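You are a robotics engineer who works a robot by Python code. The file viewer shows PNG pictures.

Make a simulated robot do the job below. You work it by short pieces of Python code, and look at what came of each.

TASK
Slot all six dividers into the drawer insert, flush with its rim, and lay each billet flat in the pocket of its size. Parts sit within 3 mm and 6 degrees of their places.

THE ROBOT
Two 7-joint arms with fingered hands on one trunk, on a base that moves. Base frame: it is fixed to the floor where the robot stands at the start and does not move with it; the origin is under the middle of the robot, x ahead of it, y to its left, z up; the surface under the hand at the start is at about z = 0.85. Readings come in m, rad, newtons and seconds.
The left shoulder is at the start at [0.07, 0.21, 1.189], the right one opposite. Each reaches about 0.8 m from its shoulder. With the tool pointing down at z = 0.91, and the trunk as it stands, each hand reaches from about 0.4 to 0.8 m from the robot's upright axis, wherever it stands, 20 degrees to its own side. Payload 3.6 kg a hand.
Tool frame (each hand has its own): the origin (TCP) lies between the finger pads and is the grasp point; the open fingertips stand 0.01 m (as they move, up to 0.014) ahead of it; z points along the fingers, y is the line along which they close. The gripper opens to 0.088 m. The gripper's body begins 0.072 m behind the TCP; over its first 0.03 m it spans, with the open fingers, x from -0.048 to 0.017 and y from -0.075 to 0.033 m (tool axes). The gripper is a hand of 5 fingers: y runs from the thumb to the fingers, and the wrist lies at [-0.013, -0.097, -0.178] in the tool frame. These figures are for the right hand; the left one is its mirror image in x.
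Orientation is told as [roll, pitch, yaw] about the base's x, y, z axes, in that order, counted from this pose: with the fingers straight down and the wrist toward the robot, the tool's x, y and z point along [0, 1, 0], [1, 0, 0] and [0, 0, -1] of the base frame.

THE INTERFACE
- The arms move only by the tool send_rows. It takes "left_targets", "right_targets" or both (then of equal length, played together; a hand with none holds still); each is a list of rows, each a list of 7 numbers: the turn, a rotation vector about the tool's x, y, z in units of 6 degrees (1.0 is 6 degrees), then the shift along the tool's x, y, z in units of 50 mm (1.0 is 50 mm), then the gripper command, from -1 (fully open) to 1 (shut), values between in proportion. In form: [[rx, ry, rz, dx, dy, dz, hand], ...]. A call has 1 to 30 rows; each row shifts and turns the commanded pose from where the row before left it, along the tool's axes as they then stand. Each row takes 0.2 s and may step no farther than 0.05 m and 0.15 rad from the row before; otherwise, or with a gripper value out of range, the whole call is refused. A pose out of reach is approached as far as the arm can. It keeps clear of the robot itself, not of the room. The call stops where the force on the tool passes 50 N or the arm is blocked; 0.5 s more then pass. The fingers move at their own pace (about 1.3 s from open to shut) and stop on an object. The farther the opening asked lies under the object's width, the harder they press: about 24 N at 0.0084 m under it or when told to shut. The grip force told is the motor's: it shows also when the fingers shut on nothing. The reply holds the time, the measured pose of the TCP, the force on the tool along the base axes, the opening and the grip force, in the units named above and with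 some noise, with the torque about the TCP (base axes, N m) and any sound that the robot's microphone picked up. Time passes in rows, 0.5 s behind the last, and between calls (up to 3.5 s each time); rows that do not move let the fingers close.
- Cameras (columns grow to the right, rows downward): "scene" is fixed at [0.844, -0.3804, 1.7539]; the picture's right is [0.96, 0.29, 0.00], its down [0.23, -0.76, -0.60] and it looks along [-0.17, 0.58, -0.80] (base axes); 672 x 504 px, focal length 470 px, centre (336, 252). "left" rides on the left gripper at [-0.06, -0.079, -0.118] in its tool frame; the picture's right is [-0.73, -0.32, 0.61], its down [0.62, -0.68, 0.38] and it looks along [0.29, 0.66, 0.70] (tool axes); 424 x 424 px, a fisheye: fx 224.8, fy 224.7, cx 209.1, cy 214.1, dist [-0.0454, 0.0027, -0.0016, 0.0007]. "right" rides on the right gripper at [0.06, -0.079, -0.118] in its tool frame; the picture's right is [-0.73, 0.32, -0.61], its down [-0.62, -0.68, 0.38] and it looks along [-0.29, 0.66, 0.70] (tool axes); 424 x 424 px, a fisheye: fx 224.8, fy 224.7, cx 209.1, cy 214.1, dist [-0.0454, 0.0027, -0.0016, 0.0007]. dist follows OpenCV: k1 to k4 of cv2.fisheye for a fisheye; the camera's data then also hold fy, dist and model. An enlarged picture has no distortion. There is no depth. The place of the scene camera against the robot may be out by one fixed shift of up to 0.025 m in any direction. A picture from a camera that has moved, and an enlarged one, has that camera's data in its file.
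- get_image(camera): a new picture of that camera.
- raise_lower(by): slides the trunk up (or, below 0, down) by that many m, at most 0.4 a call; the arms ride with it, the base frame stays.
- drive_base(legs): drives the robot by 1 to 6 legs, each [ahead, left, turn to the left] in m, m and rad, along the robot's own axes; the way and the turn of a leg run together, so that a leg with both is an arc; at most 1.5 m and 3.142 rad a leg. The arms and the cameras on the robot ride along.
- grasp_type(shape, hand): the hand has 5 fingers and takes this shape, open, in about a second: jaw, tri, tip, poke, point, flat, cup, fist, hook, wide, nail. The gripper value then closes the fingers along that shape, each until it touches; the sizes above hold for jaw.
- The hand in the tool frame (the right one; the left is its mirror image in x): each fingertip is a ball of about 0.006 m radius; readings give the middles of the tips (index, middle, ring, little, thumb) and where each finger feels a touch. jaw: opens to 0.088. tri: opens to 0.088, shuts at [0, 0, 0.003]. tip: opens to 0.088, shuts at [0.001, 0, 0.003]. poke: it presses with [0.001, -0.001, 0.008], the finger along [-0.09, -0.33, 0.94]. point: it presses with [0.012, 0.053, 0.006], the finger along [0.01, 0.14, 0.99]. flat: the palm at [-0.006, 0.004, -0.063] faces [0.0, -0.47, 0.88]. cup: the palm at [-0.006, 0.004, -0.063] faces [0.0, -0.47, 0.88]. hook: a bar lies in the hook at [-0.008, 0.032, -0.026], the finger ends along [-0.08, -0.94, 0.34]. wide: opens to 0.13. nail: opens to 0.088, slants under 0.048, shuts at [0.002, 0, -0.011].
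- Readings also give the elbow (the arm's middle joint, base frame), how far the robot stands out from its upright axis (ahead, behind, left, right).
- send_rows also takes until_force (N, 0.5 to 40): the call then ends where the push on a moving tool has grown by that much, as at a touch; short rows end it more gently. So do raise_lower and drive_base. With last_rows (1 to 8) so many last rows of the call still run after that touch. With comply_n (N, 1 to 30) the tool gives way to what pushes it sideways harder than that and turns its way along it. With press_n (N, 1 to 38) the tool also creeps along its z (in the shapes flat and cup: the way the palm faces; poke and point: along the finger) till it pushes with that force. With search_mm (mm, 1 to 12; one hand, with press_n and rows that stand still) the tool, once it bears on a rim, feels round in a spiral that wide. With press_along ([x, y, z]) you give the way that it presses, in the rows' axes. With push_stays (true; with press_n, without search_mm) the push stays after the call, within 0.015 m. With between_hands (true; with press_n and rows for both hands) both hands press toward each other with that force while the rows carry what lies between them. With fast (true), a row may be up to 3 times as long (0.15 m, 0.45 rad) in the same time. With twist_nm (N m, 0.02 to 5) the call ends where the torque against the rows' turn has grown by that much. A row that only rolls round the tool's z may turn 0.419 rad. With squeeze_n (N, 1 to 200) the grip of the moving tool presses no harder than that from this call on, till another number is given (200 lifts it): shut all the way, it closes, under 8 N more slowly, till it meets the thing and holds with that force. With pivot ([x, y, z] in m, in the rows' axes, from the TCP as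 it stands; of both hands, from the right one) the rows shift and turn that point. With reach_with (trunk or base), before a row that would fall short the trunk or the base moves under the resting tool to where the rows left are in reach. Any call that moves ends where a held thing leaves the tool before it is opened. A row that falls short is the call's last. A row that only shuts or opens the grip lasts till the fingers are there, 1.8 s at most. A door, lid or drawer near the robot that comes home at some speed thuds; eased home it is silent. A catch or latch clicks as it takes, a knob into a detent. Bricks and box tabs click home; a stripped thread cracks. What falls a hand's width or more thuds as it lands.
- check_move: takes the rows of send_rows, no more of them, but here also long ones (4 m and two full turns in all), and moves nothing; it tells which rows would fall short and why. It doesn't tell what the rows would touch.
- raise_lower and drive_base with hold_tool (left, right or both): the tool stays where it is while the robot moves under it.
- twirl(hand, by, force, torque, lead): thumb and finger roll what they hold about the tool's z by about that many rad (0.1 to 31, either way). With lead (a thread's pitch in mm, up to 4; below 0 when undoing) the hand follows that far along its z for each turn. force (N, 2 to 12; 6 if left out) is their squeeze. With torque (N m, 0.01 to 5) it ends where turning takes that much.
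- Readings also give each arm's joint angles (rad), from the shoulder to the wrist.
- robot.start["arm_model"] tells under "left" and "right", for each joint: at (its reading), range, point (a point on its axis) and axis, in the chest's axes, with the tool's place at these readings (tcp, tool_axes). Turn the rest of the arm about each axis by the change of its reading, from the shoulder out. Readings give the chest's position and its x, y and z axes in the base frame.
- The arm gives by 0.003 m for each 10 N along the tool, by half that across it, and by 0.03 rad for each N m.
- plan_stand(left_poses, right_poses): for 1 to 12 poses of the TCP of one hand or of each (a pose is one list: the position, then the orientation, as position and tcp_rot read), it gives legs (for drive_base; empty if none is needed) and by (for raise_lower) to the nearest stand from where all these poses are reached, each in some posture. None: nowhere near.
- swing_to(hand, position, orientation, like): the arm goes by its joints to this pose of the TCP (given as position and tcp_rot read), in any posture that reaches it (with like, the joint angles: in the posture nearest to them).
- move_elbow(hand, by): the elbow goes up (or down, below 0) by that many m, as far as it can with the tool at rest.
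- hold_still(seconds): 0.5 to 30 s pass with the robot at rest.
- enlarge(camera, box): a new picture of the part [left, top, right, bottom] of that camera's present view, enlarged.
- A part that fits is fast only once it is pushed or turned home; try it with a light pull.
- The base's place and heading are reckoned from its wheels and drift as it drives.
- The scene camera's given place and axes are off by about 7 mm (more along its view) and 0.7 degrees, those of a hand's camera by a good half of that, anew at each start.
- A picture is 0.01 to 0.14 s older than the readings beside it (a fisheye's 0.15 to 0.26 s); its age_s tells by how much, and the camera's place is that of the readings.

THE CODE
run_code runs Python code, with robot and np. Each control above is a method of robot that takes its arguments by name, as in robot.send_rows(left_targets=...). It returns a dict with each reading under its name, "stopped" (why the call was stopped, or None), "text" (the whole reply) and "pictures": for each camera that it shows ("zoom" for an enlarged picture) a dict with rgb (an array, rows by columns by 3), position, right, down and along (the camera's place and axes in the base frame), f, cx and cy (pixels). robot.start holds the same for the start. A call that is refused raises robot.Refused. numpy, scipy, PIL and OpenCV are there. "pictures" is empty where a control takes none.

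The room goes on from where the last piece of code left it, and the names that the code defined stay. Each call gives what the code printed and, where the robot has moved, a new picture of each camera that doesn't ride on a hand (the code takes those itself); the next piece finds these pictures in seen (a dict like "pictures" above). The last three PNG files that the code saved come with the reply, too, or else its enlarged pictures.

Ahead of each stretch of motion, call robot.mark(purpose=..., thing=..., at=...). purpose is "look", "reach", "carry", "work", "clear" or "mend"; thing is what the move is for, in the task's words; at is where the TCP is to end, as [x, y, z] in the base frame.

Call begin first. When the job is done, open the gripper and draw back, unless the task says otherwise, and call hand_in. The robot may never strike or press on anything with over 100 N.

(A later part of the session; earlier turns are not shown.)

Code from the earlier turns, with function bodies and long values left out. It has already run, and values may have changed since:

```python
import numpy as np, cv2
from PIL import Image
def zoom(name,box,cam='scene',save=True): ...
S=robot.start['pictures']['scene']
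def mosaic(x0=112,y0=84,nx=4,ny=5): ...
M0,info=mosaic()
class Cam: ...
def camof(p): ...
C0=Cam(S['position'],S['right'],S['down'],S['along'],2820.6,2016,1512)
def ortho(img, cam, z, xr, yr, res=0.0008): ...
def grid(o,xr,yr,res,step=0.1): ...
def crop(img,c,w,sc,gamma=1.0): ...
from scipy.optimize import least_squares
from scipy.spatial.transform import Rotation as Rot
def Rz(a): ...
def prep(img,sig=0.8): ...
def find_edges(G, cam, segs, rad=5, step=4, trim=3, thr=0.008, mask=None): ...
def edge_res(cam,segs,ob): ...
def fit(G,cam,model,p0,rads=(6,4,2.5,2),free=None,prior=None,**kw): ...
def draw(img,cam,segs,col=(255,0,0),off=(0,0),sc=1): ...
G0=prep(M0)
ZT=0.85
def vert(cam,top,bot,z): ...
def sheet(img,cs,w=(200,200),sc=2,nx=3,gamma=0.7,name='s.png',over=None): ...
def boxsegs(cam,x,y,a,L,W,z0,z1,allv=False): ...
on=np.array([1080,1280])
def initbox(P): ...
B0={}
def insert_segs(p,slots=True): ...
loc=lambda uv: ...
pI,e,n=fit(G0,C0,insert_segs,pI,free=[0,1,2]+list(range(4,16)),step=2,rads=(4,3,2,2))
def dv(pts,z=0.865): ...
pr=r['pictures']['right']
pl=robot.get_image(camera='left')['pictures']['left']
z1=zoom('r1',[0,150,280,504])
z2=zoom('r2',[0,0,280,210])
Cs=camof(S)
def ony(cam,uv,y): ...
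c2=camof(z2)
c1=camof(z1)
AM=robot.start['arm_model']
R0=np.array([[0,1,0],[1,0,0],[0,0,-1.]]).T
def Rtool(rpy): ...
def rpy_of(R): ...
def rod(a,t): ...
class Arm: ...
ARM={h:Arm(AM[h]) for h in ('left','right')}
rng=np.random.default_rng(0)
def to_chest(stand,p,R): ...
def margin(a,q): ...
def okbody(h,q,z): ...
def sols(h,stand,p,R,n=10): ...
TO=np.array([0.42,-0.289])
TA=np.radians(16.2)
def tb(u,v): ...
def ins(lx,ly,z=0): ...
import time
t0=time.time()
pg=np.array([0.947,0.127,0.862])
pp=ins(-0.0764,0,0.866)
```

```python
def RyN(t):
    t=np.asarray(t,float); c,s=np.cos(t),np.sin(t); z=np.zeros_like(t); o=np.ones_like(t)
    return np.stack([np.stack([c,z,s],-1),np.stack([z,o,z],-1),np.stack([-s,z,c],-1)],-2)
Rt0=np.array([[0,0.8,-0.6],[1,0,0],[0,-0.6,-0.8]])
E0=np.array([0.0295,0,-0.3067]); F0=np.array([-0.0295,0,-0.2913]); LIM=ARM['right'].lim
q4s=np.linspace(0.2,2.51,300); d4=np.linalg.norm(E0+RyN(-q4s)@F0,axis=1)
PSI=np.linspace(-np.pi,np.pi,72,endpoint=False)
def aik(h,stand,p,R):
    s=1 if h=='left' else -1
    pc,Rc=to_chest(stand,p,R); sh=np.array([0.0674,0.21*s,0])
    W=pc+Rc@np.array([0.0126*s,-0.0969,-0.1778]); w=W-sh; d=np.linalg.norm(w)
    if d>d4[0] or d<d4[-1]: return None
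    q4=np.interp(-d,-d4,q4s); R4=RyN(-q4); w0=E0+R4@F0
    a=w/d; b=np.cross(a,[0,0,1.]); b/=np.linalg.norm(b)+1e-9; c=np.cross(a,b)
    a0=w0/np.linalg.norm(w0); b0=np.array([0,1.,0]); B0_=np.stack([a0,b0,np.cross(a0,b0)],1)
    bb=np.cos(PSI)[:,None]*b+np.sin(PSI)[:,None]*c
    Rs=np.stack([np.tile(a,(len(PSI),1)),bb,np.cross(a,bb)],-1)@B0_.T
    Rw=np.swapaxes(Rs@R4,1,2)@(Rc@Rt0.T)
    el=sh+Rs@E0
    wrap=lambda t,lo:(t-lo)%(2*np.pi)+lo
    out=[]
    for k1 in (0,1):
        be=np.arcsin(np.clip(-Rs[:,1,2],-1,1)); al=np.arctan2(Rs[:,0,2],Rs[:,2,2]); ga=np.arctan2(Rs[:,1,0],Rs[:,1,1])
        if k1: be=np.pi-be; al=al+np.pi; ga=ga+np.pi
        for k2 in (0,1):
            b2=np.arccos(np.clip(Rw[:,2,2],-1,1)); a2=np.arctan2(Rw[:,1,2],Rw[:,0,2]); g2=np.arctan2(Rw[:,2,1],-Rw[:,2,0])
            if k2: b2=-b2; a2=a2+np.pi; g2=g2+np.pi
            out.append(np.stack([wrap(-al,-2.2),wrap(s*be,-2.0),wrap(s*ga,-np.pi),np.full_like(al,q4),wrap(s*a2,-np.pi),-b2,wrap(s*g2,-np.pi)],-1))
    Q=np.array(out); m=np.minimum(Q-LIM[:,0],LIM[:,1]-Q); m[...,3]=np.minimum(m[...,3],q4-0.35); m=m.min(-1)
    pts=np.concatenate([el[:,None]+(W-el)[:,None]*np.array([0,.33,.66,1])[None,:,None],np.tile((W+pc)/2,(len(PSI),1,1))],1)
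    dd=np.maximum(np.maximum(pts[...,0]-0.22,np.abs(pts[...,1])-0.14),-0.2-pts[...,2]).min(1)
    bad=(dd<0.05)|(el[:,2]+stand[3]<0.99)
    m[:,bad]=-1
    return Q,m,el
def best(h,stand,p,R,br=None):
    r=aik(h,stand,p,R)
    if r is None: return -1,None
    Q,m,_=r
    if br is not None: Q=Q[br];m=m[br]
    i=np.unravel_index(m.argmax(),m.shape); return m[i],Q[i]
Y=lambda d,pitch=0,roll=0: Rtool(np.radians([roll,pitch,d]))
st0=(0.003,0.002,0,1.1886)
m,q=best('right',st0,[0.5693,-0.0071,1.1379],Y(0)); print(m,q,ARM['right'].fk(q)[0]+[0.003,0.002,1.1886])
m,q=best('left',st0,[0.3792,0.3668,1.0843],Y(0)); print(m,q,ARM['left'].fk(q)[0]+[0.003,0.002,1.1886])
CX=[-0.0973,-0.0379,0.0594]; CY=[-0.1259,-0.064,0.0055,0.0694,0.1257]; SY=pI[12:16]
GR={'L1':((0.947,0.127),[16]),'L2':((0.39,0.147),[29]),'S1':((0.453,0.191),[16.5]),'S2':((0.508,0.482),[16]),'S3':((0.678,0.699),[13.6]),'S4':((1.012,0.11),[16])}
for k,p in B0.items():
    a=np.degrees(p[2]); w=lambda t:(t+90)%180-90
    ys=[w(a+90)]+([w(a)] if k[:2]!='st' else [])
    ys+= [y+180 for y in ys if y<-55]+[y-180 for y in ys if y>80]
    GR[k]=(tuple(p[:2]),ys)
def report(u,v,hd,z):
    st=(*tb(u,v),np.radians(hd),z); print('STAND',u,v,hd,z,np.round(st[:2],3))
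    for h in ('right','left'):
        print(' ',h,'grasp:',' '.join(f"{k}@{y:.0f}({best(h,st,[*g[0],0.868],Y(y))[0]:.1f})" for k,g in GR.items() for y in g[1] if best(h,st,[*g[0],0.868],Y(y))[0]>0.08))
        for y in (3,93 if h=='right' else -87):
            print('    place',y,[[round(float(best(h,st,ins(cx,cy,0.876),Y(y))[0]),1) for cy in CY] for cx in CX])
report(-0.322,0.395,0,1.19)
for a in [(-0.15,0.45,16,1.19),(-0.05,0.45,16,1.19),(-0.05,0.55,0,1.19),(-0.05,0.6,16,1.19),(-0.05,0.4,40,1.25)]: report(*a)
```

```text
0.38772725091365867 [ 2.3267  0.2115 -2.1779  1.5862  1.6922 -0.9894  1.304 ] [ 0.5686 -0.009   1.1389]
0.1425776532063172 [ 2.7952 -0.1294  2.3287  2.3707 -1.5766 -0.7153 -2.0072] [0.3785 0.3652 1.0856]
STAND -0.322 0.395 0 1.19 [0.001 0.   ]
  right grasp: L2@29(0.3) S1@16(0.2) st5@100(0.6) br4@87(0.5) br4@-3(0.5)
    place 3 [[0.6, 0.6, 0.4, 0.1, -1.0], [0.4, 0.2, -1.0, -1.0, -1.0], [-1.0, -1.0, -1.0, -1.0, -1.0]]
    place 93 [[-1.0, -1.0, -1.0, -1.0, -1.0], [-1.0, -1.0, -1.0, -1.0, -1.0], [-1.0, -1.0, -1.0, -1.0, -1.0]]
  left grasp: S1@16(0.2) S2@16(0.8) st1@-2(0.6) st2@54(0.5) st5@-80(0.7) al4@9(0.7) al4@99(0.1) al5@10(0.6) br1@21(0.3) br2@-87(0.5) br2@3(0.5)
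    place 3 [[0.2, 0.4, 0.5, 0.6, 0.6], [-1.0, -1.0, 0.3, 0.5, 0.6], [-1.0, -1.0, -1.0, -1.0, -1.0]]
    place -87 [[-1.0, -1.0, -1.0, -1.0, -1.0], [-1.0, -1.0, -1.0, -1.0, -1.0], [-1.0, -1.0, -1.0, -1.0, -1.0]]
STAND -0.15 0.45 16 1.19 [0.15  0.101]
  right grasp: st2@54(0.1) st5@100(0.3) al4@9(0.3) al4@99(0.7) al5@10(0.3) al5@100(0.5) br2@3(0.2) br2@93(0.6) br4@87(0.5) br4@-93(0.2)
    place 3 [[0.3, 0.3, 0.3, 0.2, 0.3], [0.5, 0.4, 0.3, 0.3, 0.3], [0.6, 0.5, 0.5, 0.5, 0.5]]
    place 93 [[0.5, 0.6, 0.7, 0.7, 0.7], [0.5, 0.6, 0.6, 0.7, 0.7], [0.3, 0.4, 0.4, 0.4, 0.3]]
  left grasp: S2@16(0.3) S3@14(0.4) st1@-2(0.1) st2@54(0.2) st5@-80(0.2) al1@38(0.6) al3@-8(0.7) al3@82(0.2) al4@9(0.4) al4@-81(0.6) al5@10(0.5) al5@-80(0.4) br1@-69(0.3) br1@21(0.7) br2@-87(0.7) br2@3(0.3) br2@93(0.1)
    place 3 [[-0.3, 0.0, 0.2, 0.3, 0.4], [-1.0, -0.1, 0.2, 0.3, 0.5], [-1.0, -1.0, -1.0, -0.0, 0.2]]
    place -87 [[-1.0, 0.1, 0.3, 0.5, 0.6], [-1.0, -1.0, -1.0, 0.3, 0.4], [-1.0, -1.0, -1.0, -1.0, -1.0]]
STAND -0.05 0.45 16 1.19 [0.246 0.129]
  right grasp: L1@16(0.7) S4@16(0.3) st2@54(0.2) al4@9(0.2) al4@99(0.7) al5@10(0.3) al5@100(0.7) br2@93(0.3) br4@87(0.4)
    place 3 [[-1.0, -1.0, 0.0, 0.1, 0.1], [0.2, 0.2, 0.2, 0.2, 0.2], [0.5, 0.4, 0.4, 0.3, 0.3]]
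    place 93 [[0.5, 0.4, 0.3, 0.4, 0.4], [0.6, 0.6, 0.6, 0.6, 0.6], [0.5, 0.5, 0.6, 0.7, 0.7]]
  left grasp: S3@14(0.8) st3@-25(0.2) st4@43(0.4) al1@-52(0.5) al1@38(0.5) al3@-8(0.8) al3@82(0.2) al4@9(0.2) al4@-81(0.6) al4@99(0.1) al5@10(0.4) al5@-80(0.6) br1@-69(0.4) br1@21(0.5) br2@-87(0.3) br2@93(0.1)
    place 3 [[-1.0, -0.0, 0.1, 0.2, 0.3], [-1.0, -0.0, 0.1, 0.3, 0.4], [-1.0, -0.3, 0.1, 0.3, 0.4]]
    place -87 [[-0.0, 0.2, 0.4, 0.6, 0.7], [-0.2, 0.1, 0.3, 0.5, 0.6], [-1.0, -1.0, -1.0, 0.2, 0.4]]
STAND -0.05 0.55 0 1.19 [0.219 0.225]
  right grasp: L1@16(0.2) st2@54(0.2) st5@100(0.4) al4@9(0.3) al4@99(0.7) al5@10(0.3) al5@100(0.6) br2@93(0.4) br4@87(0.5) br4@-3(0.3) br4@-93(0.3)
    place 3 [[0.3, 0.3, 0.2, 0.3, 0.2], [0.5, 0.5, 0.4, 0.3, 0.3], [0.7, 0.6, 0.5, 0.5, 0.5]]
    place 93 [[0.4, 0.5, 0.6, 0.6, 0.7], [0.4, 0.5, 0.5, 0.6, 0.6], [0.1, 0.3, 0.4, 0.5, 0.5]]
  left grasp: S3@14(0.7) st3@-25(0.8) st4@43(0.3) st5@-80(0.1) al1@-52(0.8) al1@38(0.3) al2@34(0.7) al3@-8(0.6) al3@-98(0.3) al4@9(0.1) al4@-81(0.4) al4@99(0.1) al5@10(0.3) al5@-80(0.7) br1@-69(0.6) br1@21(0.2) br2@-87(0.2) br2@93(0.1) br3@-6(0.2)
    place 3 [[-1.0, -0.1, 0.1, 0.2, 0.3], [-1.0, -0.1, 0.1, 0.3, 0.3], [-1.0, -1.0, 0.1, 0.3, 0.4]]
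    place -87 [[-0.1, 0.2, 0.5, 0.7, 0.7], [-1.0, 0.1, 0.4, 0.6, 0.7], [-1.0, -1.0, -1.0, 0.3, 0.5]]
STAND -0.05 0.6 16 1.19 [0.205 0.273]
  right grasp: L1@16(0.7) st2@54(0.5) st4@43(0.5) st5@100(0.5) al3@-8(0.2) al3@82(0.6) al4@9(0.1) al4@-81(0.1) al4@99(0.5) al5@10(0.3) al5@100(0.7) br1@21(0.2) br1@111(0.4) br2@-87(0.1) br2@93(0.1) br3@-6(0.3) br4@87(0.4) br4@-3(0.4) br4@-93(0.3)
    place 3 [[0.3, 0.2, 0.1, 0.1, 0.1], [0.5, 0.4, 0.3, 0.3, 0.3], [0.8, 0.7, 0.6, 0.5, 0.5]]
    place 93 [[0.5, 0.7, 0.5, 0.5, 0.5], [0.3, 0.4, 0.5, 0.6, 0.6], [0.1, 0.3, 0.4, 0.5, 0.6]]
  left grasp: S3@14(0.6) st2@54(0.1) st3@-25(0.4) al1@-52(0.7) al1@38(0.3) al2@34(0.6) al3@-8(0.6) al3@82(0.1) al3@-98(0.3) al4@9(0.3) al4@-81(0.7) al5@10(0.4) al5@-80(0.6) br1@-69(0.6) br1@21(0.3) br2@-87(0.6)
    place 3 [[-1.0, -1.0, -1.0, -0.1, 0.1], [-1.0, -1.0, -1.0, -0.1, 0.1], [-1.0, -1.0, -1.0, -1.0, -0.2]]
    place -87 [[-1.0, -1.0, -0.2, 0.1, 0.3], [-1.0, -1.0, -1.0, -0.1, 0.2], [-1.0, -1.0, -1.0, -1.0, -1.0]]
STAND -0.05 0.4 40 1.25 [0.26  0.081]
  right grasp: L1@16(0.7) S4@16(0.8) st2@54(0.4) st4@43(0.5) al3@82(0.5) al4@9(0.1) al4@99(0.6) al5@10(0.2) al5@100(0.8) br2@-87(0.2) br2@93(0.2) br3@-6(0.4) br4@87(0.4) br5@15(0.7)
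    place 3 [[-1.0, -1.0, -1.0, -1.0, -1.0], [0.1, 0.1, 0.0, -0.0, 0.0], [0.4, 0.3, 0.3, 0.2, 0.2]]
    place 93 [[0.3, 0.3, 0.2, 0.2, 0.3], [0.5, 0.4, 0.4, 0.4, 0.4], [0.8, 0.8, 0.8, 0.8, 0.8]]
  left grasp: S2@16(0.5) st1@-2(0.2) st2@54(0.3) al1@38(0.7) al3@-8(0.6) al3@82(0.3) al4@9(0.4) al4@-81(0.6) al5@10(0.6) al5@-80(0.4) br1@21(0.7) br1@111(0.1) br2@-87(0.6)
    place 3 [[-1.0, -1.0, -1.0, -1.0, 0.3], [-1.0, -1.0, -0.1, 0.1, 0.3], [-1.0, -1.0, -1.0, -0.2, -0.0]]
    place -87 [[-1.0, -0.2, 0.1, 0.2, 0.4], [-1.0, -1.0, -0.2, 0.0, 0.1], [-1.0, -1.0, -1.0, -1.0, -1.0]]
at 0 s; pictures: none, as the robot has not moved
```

```python
DIV={'L':dict(L=0.3207,n=[-0.0948,-0.033,0.044,0.0948]),'S':dict(L=0.2434,n=[-0.0764,0.0006])}
DT=0.0100; DH=0.015; NW=0.0115
def div_segs(kind,L=None,t=None,side=0,h=DH):
    # local frame: x along, origin in the middle of the top face; side: +1/-1 adds that side's lower edges
    d=DIV[kind]; L=L or d['L']; t=t or DT; s=[]
    b=[-L/2]+([v for u in d['n'] for v in (u-NW/2,u+NW/2)] if kind=='L' else [])+[L/2]
    for i in range(0,len(b),2):
        q=[(b[i],-t/2,0),(b[i+1],-t/2,0),(b[i+1],t/2,0),(b[i],t/2,0)]
        s+=[(q[k],q[(k+1)%4]) for k in range(4)]
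    if side:
        b=[-L/2+0.0095]+([v for u in d['n'] for v in (u-NW/2,u+NW/2)] if kind=='S' else [])+[L/2-0.0095]
        for i in range(0,len(b),2): s.append(((b[i],side*t/2,-h),(b[i+1],side*t/2,-h)))
    return np.array(s,float)
def place(segs,x,y,a,z): return segs@Rz(a).T+[x,y,z]
def dinit(a,b): a=np.array(a);b=np.array(b); return [*(a+b)/2,np.arctan2(*(b-a)[::-1])]
D0={'L1':dinit((0.9027,0.2811),(0.9917,-0.027)),'S4':dinit((1.0456,-0.0074),(0.9788,0.2266)),'S1':dinit((0.4189,0.3082),(0.4881,0.0744)),
    'S2':dinit((0.4748,0.5998),(0.5413,0.365)),'S3':dinit((0.6489,0.818),(0.7064,0.5797))}
Pq=dv(np.array([(232,673),(211,368)])+on); dd=(Pq[1]-Pq[0])[:2]; dd/=np.linalg.norm(dd); D0['L2']=dinit(Pq[0,:2],Pq[0,:2]+dd*0.3207)
hm=np.zeros(M0.shape[:2],np.uint8); cv2.fillPoly(hm,[np.array([(600,900),(1400,1100),(1495,1335),(1560,1350),(1700,1600),(1660,1700),(1540,1700),(1330,1560),(1200,1540),(600,1400)])],1)
mk0=lambda P,u: hm[u[:,1].astype(int).clip(0,3023),u[:,0].astype(int).clip(0,4031)]==0
for k in D0:
    p,e,n=fit(G0,C0,lambda p:place(div_segs(k[0],p[3],p[4]),*p[:3],0.865),D0[k]+[DIV[k[0]]['L'],0.0095],step=2,rads=(3,2,2),mask=mk0,free=[0,1,2,4] if k=='L2' else None,trim=2)
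    D0[k]=p[:3]; print(k,p[:2],np.degrees(p[2]).round(2),p[3:],round(e,2),n)
SZ={'st1':(3,1),'st2':(3,4),'st3':(3,1),'st4':(3,2),'st5':(3,1),'al1':(2,1),'al2':(2,1),'al3':(2,1),'al4':(2,2),'al5':(2,4),'br1':(1,0),'br2':(2,0),'br3':(1,0),'br4':(1,0),'br5':(4,0)}
names=list(B0); VIS={k:boxsegs(C0,*B0[k][:5],ZT,ZT+.025)[1] for k in names}
def camd(c,rv,dp=(0,0,0)):
    R=c.R@Rot.from_rotvec(rv).as_matrix().T; return Cam(c.p+np.array(dp),*R,c.f,c.cx,c.cy,c.fy,c.dist)
def unpack(x):
    cam=camd(C0,[x[0],x[1],0]); dims=x[2:7]; h=x[7]; q=np.r_[x[8:11],0.869,x[11:23]]
    segs=[insert_segs(q)]+[boxsegs(cam,*x[23+3*i:26+3*i],dims[SZ[k][0]],dims[SZ[k][1]],ZT,ZT+h,VIS[k])[0] for i,k in enumerate(names)]
    j=23+45; segs+=[place(div_segs(k[0],x[j+18+(k[0]=='S')],x[j+20]),*x[j+3*i:j+3*i+3],0.865) for i,k in enumerate(D0)]
    return cam,np.concatenate(segs),q
x=np.r_[0,0,0.025,0.045,0.0604,0.101,0.0338,0.025,pI[:3],pI[4:],np.concatenate([B0[k][:3] for k in names]),np.concatenate([D0[k] for k in D0]),0.3207,0.2434,0.0095]
for it in range(2):
    cam,segs,_=unpack(x); ob=find_edges(G0,cam,segs,2.5,step=4,mask=mk0)
    r=least_squares(lambda x:edge_res(*unpack(x)[:2],ob),x,loss='soft_l1',f_scale=0.3,x_scale=1e-3,max_nfev=15); x=r.x
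print(np.degrees(x[:2]),x[2:8],x[8:23],x[-3:],np.median(np.abs(r.fun)))
XJ=x.copy()
zoom('r1',[400,440,540,504])
z3=robot.enlarge(camera='left',box=[230,0,400,100])['pictures']['zoom']; Image.fromarray(z3['rgb']).save('r3.png')
```

```text
L1 [0.9473 0.1271] -73.8 [0.3206 0.0097] 0.05 819
S4 [1.0123 0.1095] 106.17 [0.2435 0.0097] 0.03 694
S1 [0.4527 0.1913] -73.73 [0.2445 0.0099] 0.03 198
S2 [0.5079 0.4822] -74.16 [0.2448 0.0097] 0.3 397
S3 [0.6777 0.6991] -76.4 [0.2449 0.0096] 0.07 341
L2 [0.3905 0.1464] 118.66 [0.3207 0.0094] 0.09 389
[-0.1482 -0.2247] [0.0249 0.0449 0.0601 0.1003 0.0337 0.0249] [ 0.7531  0.0462  0.053   0.2619  0.3387  0.2257  0.3026  0.0115  0.0097 -0.0764  0.0005 -0.0946 -0.0329  0.044   0.0945] [0.3199 0.243  0.0097] 0.1728045676038744
at 0 s; pictures: r1.png, r3.png
```

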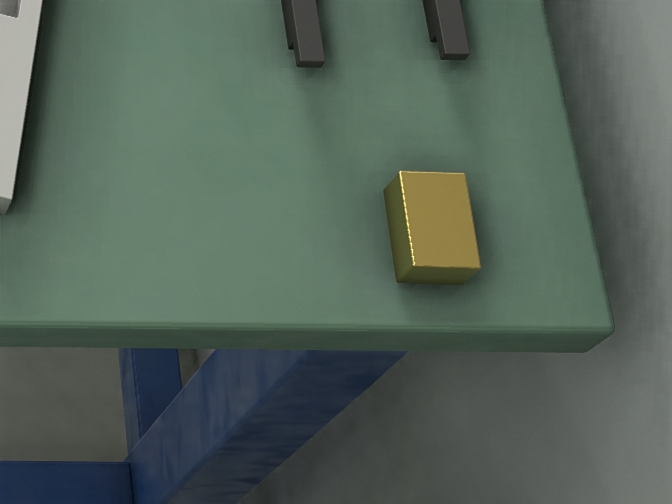

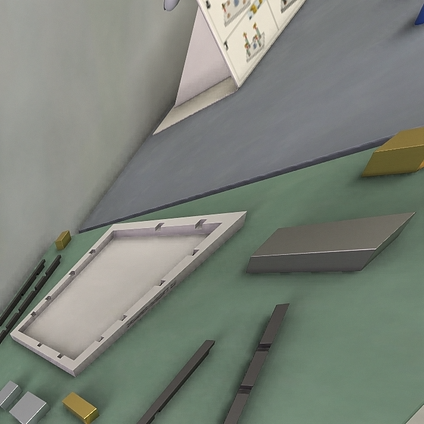

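```python
CS,_,pI=unpack(XJ)
dims=XJ[2:7]; BH=0.025; DT=0.0097; DIV['L']['L']=0.32; DIV['S']['L']=0.243; DIV['L']['n']=[-0.0946,-0.0329,0.044,0.0945]; DIV['S']['n']=[-0.0764,0.0005]
OBJ={k:np.r_[XJ[23+3*i:26+3*i],ZT+BH] for i,k in enumerate(names)}
OBJ.update({k:np.r_[XJ[68+3*i:71+3*i],0.865] for i,k in enumerate(D0)})
BD={k:(dims[SZ[k][0]],dims[SZ[k][1]]) for k in names}
for k in OBJ: print(k,OBJ[k][:2],np.degrees(OBJ[k][2]).round(2))
cor=CS.onz(np.array([(670+80,500+2275),(670+2495,500+2300),(670+620,500+240),(670+2000,500+10)],float),0.85); print(cor)
def uvof(P): return (np.asarray(P)[...,:2]-TO)@Rz(TA)[:2,:2]
print(uvof(cor))
z=zoom('r1',[425,460,455,484]); cz=camof(z)
def objsegs(k,cam,p=None):
    p=OBJ[k] if p is None else p
    if k in BD: return boxsegs(cam,*p[:3],*BD[k],p[3]-BH,p[3])[0]
    return place(div_segs(k[0]),*p)
def worldsegs(cam,skip=()):
    return np.concatenate([insert_segs(pI)]+[objsegs(k,cam) for k in OBJ if k not in skip])
ims=[]
for p in (pl,pr):
    c=camof(p); im=cv2.resize(p['rgb'],None,fx=2,fy=2,interpolation=cv2.INTER_CUBIC); ims.append(draw(im,c,worldsegs(c),sc=2))
Image.fromarray(np.hstack(ims)).save('h.png')
```

```text
st1 [0.4467 0.4143] 87.53
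st2 [0.6124 0.4707] -36.13
st3 [0.8356 0.5785] 64.91
st4 [0.8705 0.426 ] 133.65
st5 [ 0.5102 -0.0808] 10.1
al1 [0.6177 0.6436] 37.87
al2 [0.7987 0.7579] 124.64
al3 [0.7277 0.5117] 81.83
al4 [0.6159 0.3184] 99.14
al5 [0.6973 0.3324] 99.72
br1 [0.6187 0.5685] 21.23
br2 [0.5405 0.2494] 2.87
br3 [0.9489 0.3082] 84.56
br4 [ 0.5387 -0.211 ] -2.74
br5 [ 1.0467 -0.0785] 105.08
L1 [0.9507 0.1243] -73.74
S4 [1.0157 0.1069] 106.24
S1 [0.4575 0.187 ] -73.78
S2 [0.5127 0.4764] -74.19
S3 [0.6819 0.6926] -76.38
L2 [0.3954 0.1426] 118.59
[[ 0.424  -0.2918  0.85  ]
 [ 1.1179 -0.0896  0.85  ]
 [ 0.1592  0.6323  0.85  ]
 [ 0.7951  1.0344  0.85  ]]
[[ 0.0031 -0.0038]
 [ 0.7258 -0.0032]
 [ 0.0066  0.9575]
 [ 0.7294  1.1662]]
at 0 s; pictures: r1.png, h.png
```

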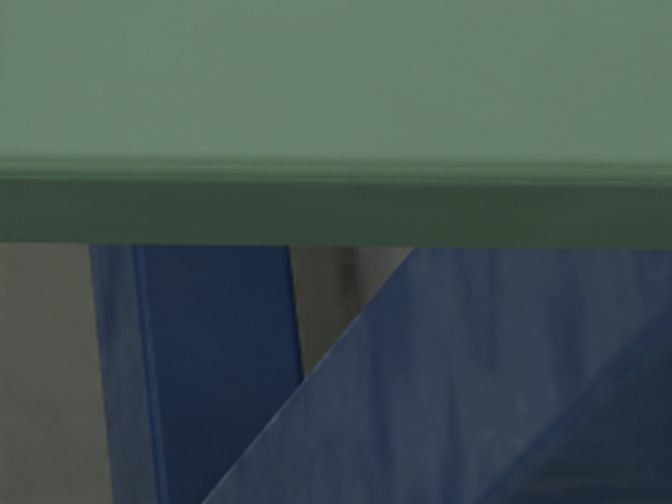

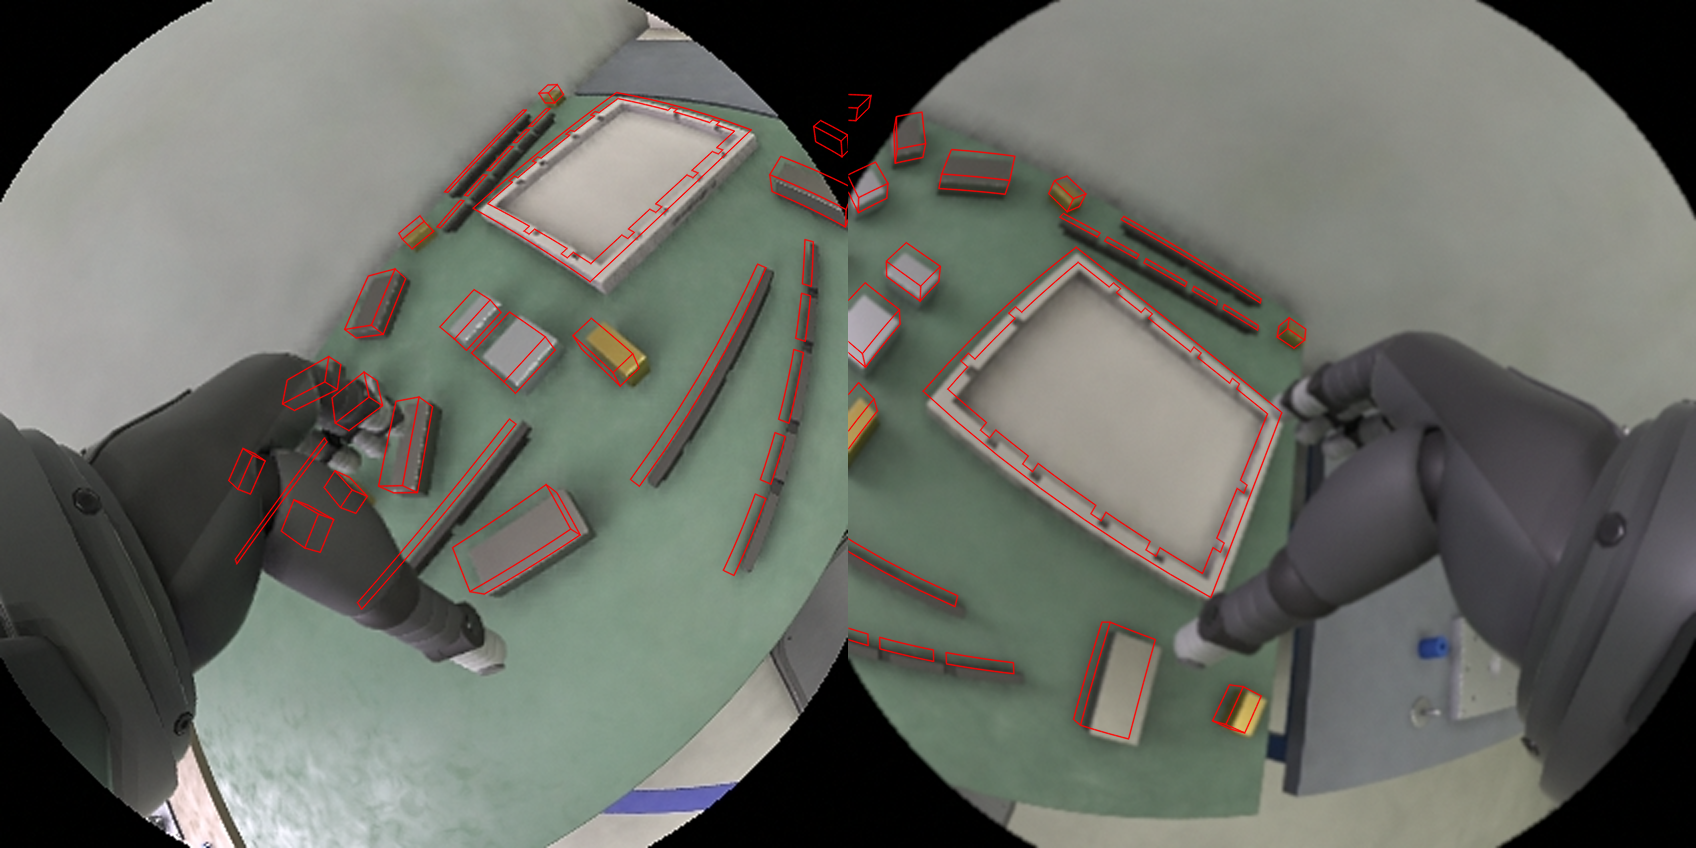

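```python
print('wall',uvof(cz.onz(np.array([[350,270.]]),0.0)))
def hires(h,K=3,tiles=None,n=4):
    r=robot.get_image(camera=h); p=r['pictures'][h]; c=camof(p)
    cam=Cam(c.p,*c.R,c.f*K,c.cx*K,c.cy*K,c.fy*K,c.dist)
    img=cv2.resize(p['rgb'],None,fx=K,fy=K,interpolation=cv2.INTER_CUBIC); w=424//n
    for j in range(n):
        for i in range(n):
            if tiles is not None and (i,j) not in tiles: continue
            box=[max(0,i*w-2),max(0,j*w-2),min(424,i*w+w+2),min(424,j*w+w+2)]
            try: z=robot.enlarge(camera=h,box=box)['pictures']['zoom']
            except Exception as e: print(i,j,e); continue
            cz=camof(z); U,V=np.meshgrid(np.arange(i*w*K,(i+1)*w*K)+0.5,np.arange(j*w*K,(j+1)*w*K)+0.5)
            d=cam.ray(np.stack([U,V],-1)); uv=cz.proj(cz.p+d)-0.5
            t=cv2.remap(z['rgb'],uv[...,0].astype(np.float32),uv[...,1].astype(np.float32),cv2.INTER_CUBIC)
            ok=(uv[...,0]>0)&(uv[...,1]>0)&(uv[...,0]<z['rgb'].shape[1]-1)&(uv[...,1]<z['rgb'].shape[0]-1)&(d@cz.R[2]>0.2)
            sub=img[j*w*K:(j+1)*w*K,i*w*K:(i+1)*w*K]; sub[ok]=t[ok]
    return img,cam,r
t0=time.time(); imL,cL,rL=hires('left'); print(time.time()-t0); imR,cR,rR=hires('right'); print(rR['text'])
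Image.fromarray(imL).save('hl.png'); Image.fromarray(imR).save('hr.png')
```

```text
wall [[0.7399 0.1699]]
25.508256435394287
taken
at 0 s; pictures: hl.png, hr.png
```

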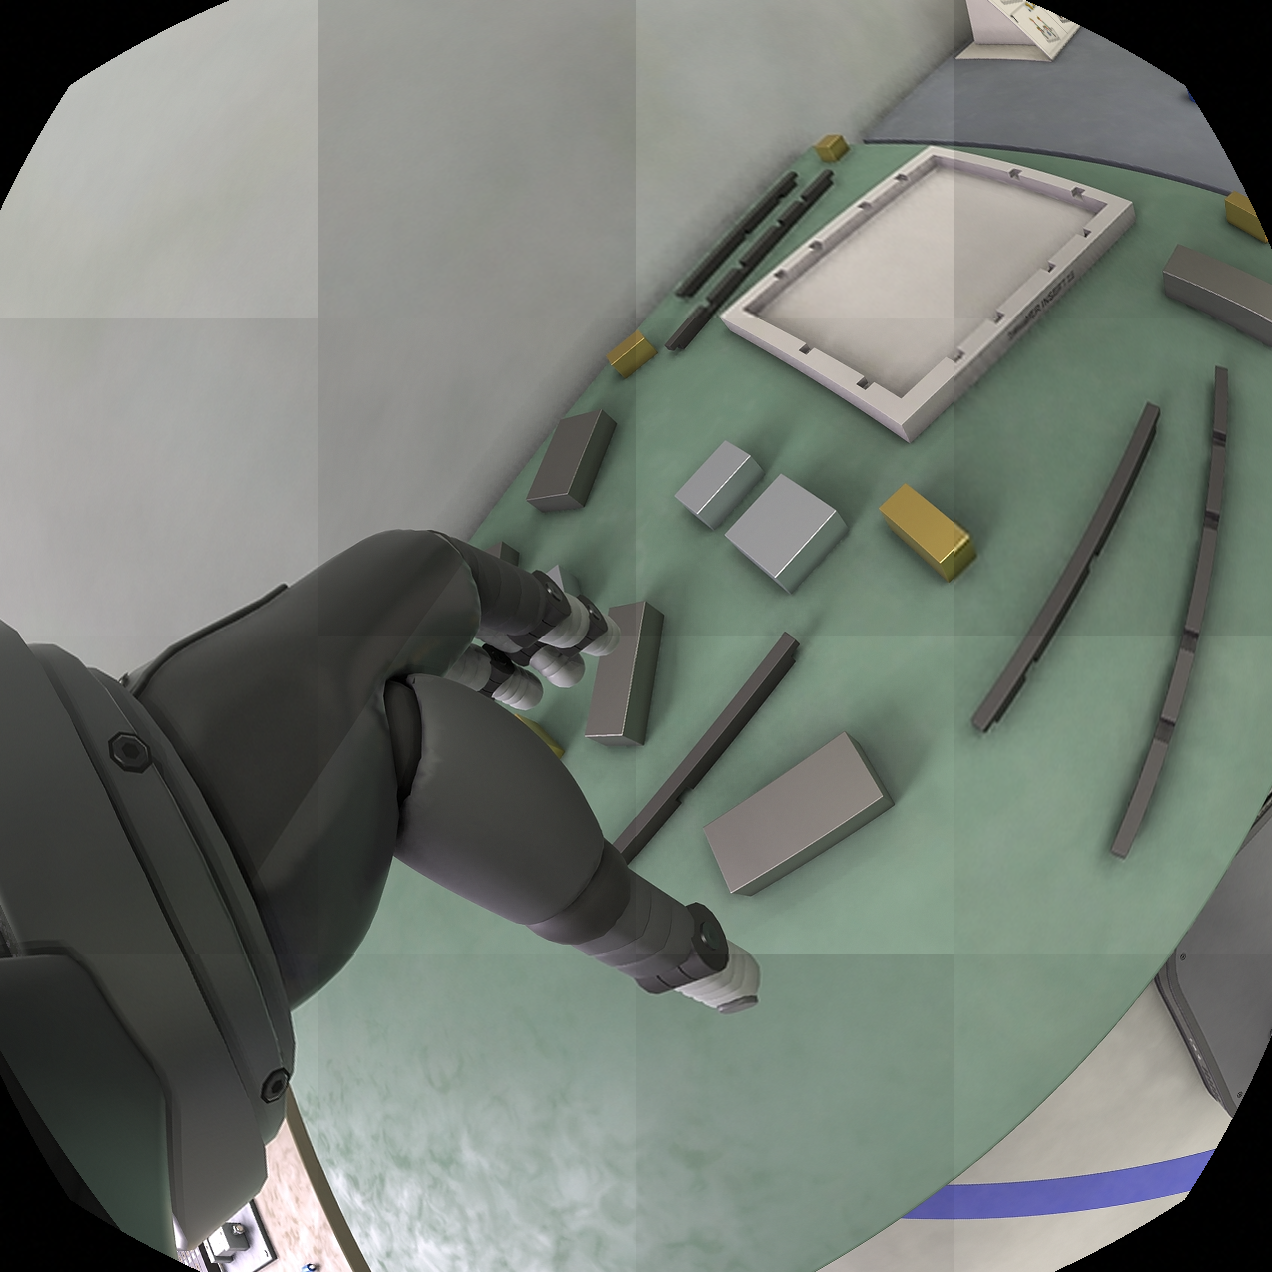

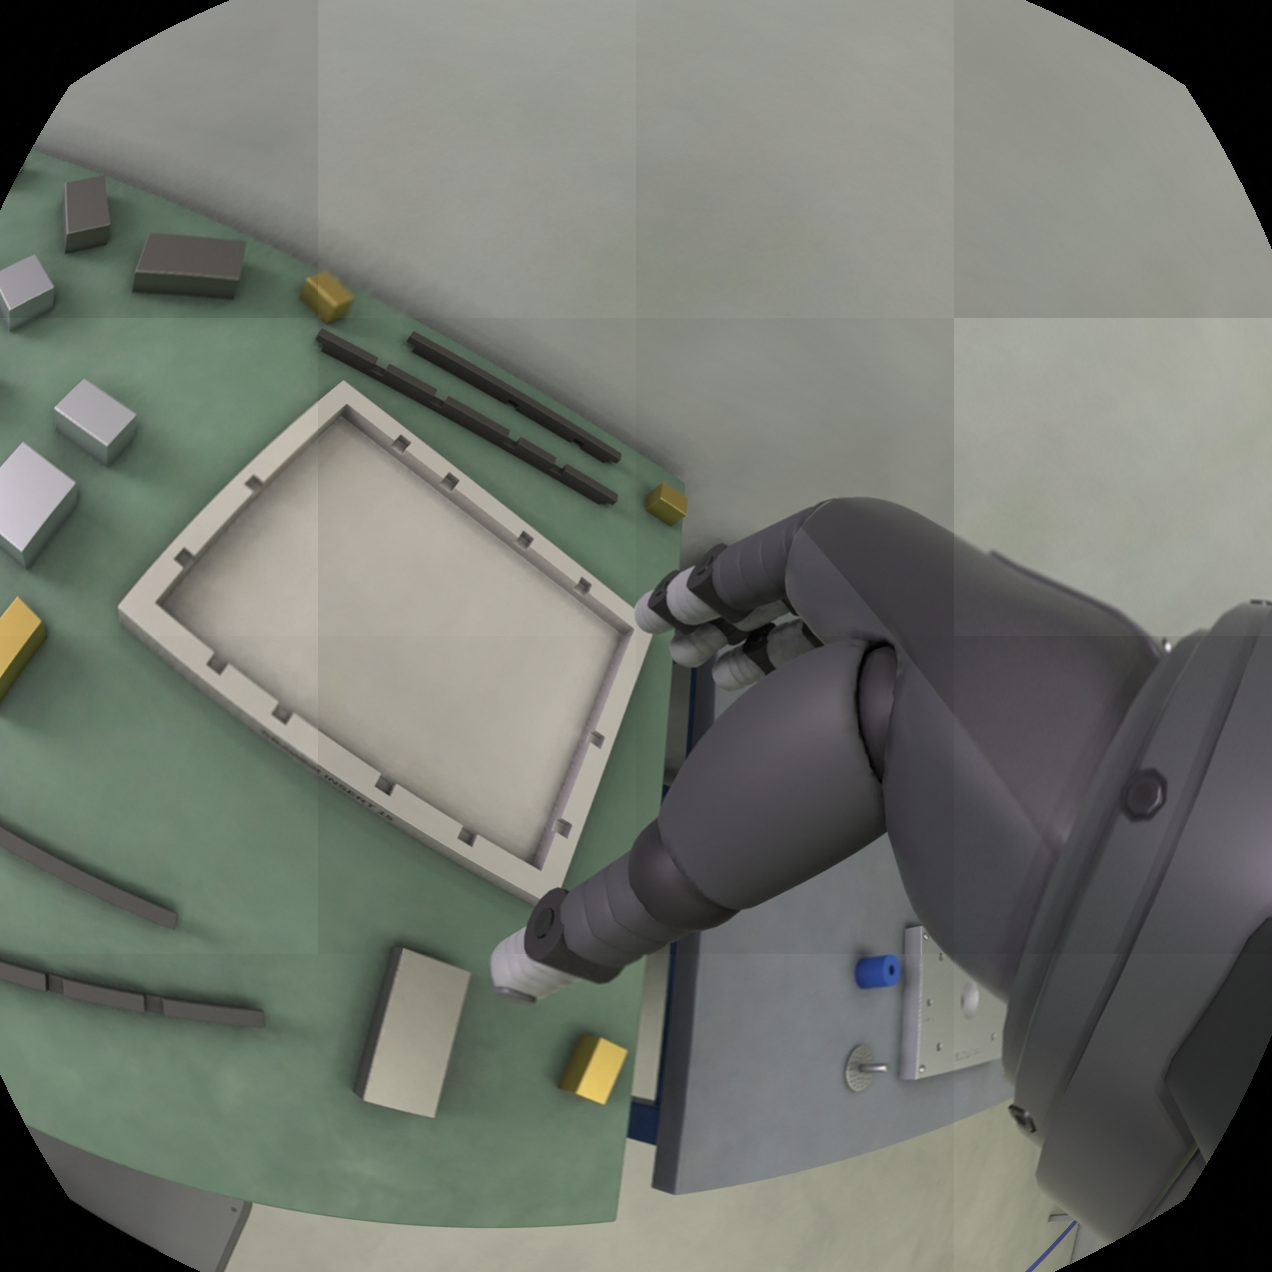

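```python
def T4(R,p): T=np.eye(4); T[:3,:3]=R; T[:3,3]=p; return T
def camT(c): return T4(c.R.T,c.p)
def Tcam(T,c): return Cam(T[:3,3],*T[:3,:3].T,c.f,c.cx,c.cy,c.fy,c.dist)
def dT(v): return T4(Rot.from_rotvec(v[:3]).as_matrix(),v[3:6])
def vT(T): return np.r_[Rot.from_matrix(T[:3,:3]).as_rotvec(),T[:3,3]]
inv=np.linalg.inv
def tcpT(r,h): return T4(Rtool(r[h+'_tcp_rot']),r[h+'_position'])
def corners(p):
    x,y,a,z,Wo,Lo,Wi,Li=p[:8]; c=np.array([[-1,1],[1,1],[1,-1],[-1,-1]])
    return [np.c_[c*[W/2,L/2],np.zeros(4)]@Rz(a).T+[x,y,z] for W,L in ((Wo,Lo),(Wi,Li))]
co,ci=corners(pI)
def pnp(cam,P,uv):
    r=least_squares(lambda v:(Tcam(camT(cam)@dT(v),cam).proj(P)-uv).ravel(),np.zeros(6)); return Tcam(camT(cam)@dT(r.x),cam),np.abs(r.fun).max()
def btop(k): return objsegs(k,CS)[:4,0]
def near(cam,P,uv): return P[np.linalg.norm(cam.proj(P)-uv,axis=1).argmin()]
uvR=np.array([(119,607),(344,380),(157,603),(347,405),(634,628),(543,869),(470,972),(84,379),(627,1051)],float)
PR=np.array([co[0],co[1],ci[0],ci[1],ci[2],ci[3],near(cR,btop('st5'),uvR[6]),near(cR,btop('al5'),uvR[7]),near(cR,btop('br4'),uvR[8])])
cRw,e=pnp(cR,PR,uvR); print(e,cRw.p-cR.p)
uvL=np.array([(908,425),(721,316),(932,146),(1133,202),(846,732),(703,829),(725,535),(905,484)],float)
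PL=np.array([co[0],co[1],co[2],co[3],near(cL,btop('st1'),uvL[4]+(-15,-5)),near(cL,btop('st1'),uvL[5]+(-20,-5)),near(cL,btop('al4'),uvL[6]+(-15,-5)),near(cL,btop('br2'),uvL[7]+(-15,-5))])
cLw,e=pnp(cL,PL,uvL); print(e,cLw.p-cL.p)
XN={h:inv(tcpT(robot.start,h))@camT(c) for h,c in (('left',cL),('right',cR))}
for h in XN: print(h,XN[h])
def handmask(h,r,K=3):
    m=np.zeros((1272,1272),np.uint8)
    poly=np.array([(1272,590),(1160,630),(990,535),(850,485),(780,505),(770,640),(690,720),(645,810),(720,925),(880,850),(920,950),(990,1010),(1030,1190),(1130,1272),(1272,1272)])
    c=Cam(XN['right'][:3,3],*XN['right'][:3,:3].T,224.8*3,209.1*3,214.1*3,224.7*3,cR.dist)
    cv2.fillPoly(m,[poly],1); tips=np.array(r[h+'_fingertips'])*[1 if h=='right' else -1,1,1]
    for i,t in enumerate(tips):
        u=c.proj(t).astype(int); b=(700,850) if i==4 else (810,550+25*i)
        cv2.line(m,tuple(map(int,u)),b,1,125 if i==4 else 95)
        if i==0: cv2.fillPoly(m,[np.array([u,(700,540),(810,500),(810,600)])],1)
    if h=='left': m=np.roll(m[:,::-1],-17,1); m[:,-17:]=0
    yy,xx=np.mgrid[:1272,:1272]; m[np.hypot(xx-627,yy-642)>700]=1
    for s in (318,636,954): m[s-3:s+3]=1; m[:,s-3:s+3]=1
    return m
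def mfun(m): return lambda P,u: m[u[:,1].astype(int).clip(0,m.shape[0]-1),u[:,0].astype(int).clip(0,m.shape[1]-1)]==0
def fitcam(G,cam,segs,m,rads=(6,4,3,2.5),step=5):
    for rad in rads:
        ob=find_edges(G,cam,segs,rad,step=step,mask=mfun(m)); T=camT(cam)
        r=least_squares(lambda v:edge_res(Tcam(T@dT(v),cam),segs,ob),np.zeros(6),loss='cauchy',f_scale=0.6 if rad<4 else 1.5,x_scale=1e-3)
        cam=Tcam(T@dT(r.x),cam)
    return cam,ob,np.median(np.abs(r.fun)),len(r.fun)
OBS=[]
for h,im,c,cw in (('left',imL,cL,cLw),('right',imR,cR,cRw)):
    m=handmask(h,robot.start); segs=worldsegs(cw); c2,ob,e,n=fitcam(prep(im),cw,segs,m)
    D=camT(c2)@inv(camT(c)); print(h,e,n,c2.p-c.p,np.degrees(vT(D)[:3]))
    OBS.append(dict(h=h,cam=c2,rep=camT(c),tcp=tcpT(robot.start,h),segs=segs,ob=ob,stand=0))
    o_=draw(im.copy(),c2,segs); o_[m>0]=o_[m>0]*0.6+[0,0,80]; Image.fromarray(o_).save(f'h{h[0]}.png')
```

```text
2.769280124029933 [0.0083 0.0109 0.0054]
4.633141126294504 [0.0085 0.0158 0.0056]
left [[-0.7244  0.6247  0.2914 -0.0589]
 [-0.3214 -0.6801  0.6589 -0.0796]
 [ 0.6098  0.3837  0.6935 -0.1175]
 [ 0.      0.      0.      1.    ]]
right [[-0.7251 -0.6241 -0.2912  0.0628]
 [ 0.3212 -0.6805  0.6585 -0.0799]
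 [-0.6091  0.384   0.6939 -0.1161]
 [ 0.      0.      0.      1.    ]]
left 0.46231211946686535 1446 [0.0065 0.0146 0.0066] [-0.4315 -0.1271 -0.9157]
right 0.3810951581551336 1362 [0.0058 0.0114 0.0023] [ 0.1085  0.1772 -0.7449]
at 0 s; pictures: hl.png, hr.png
```

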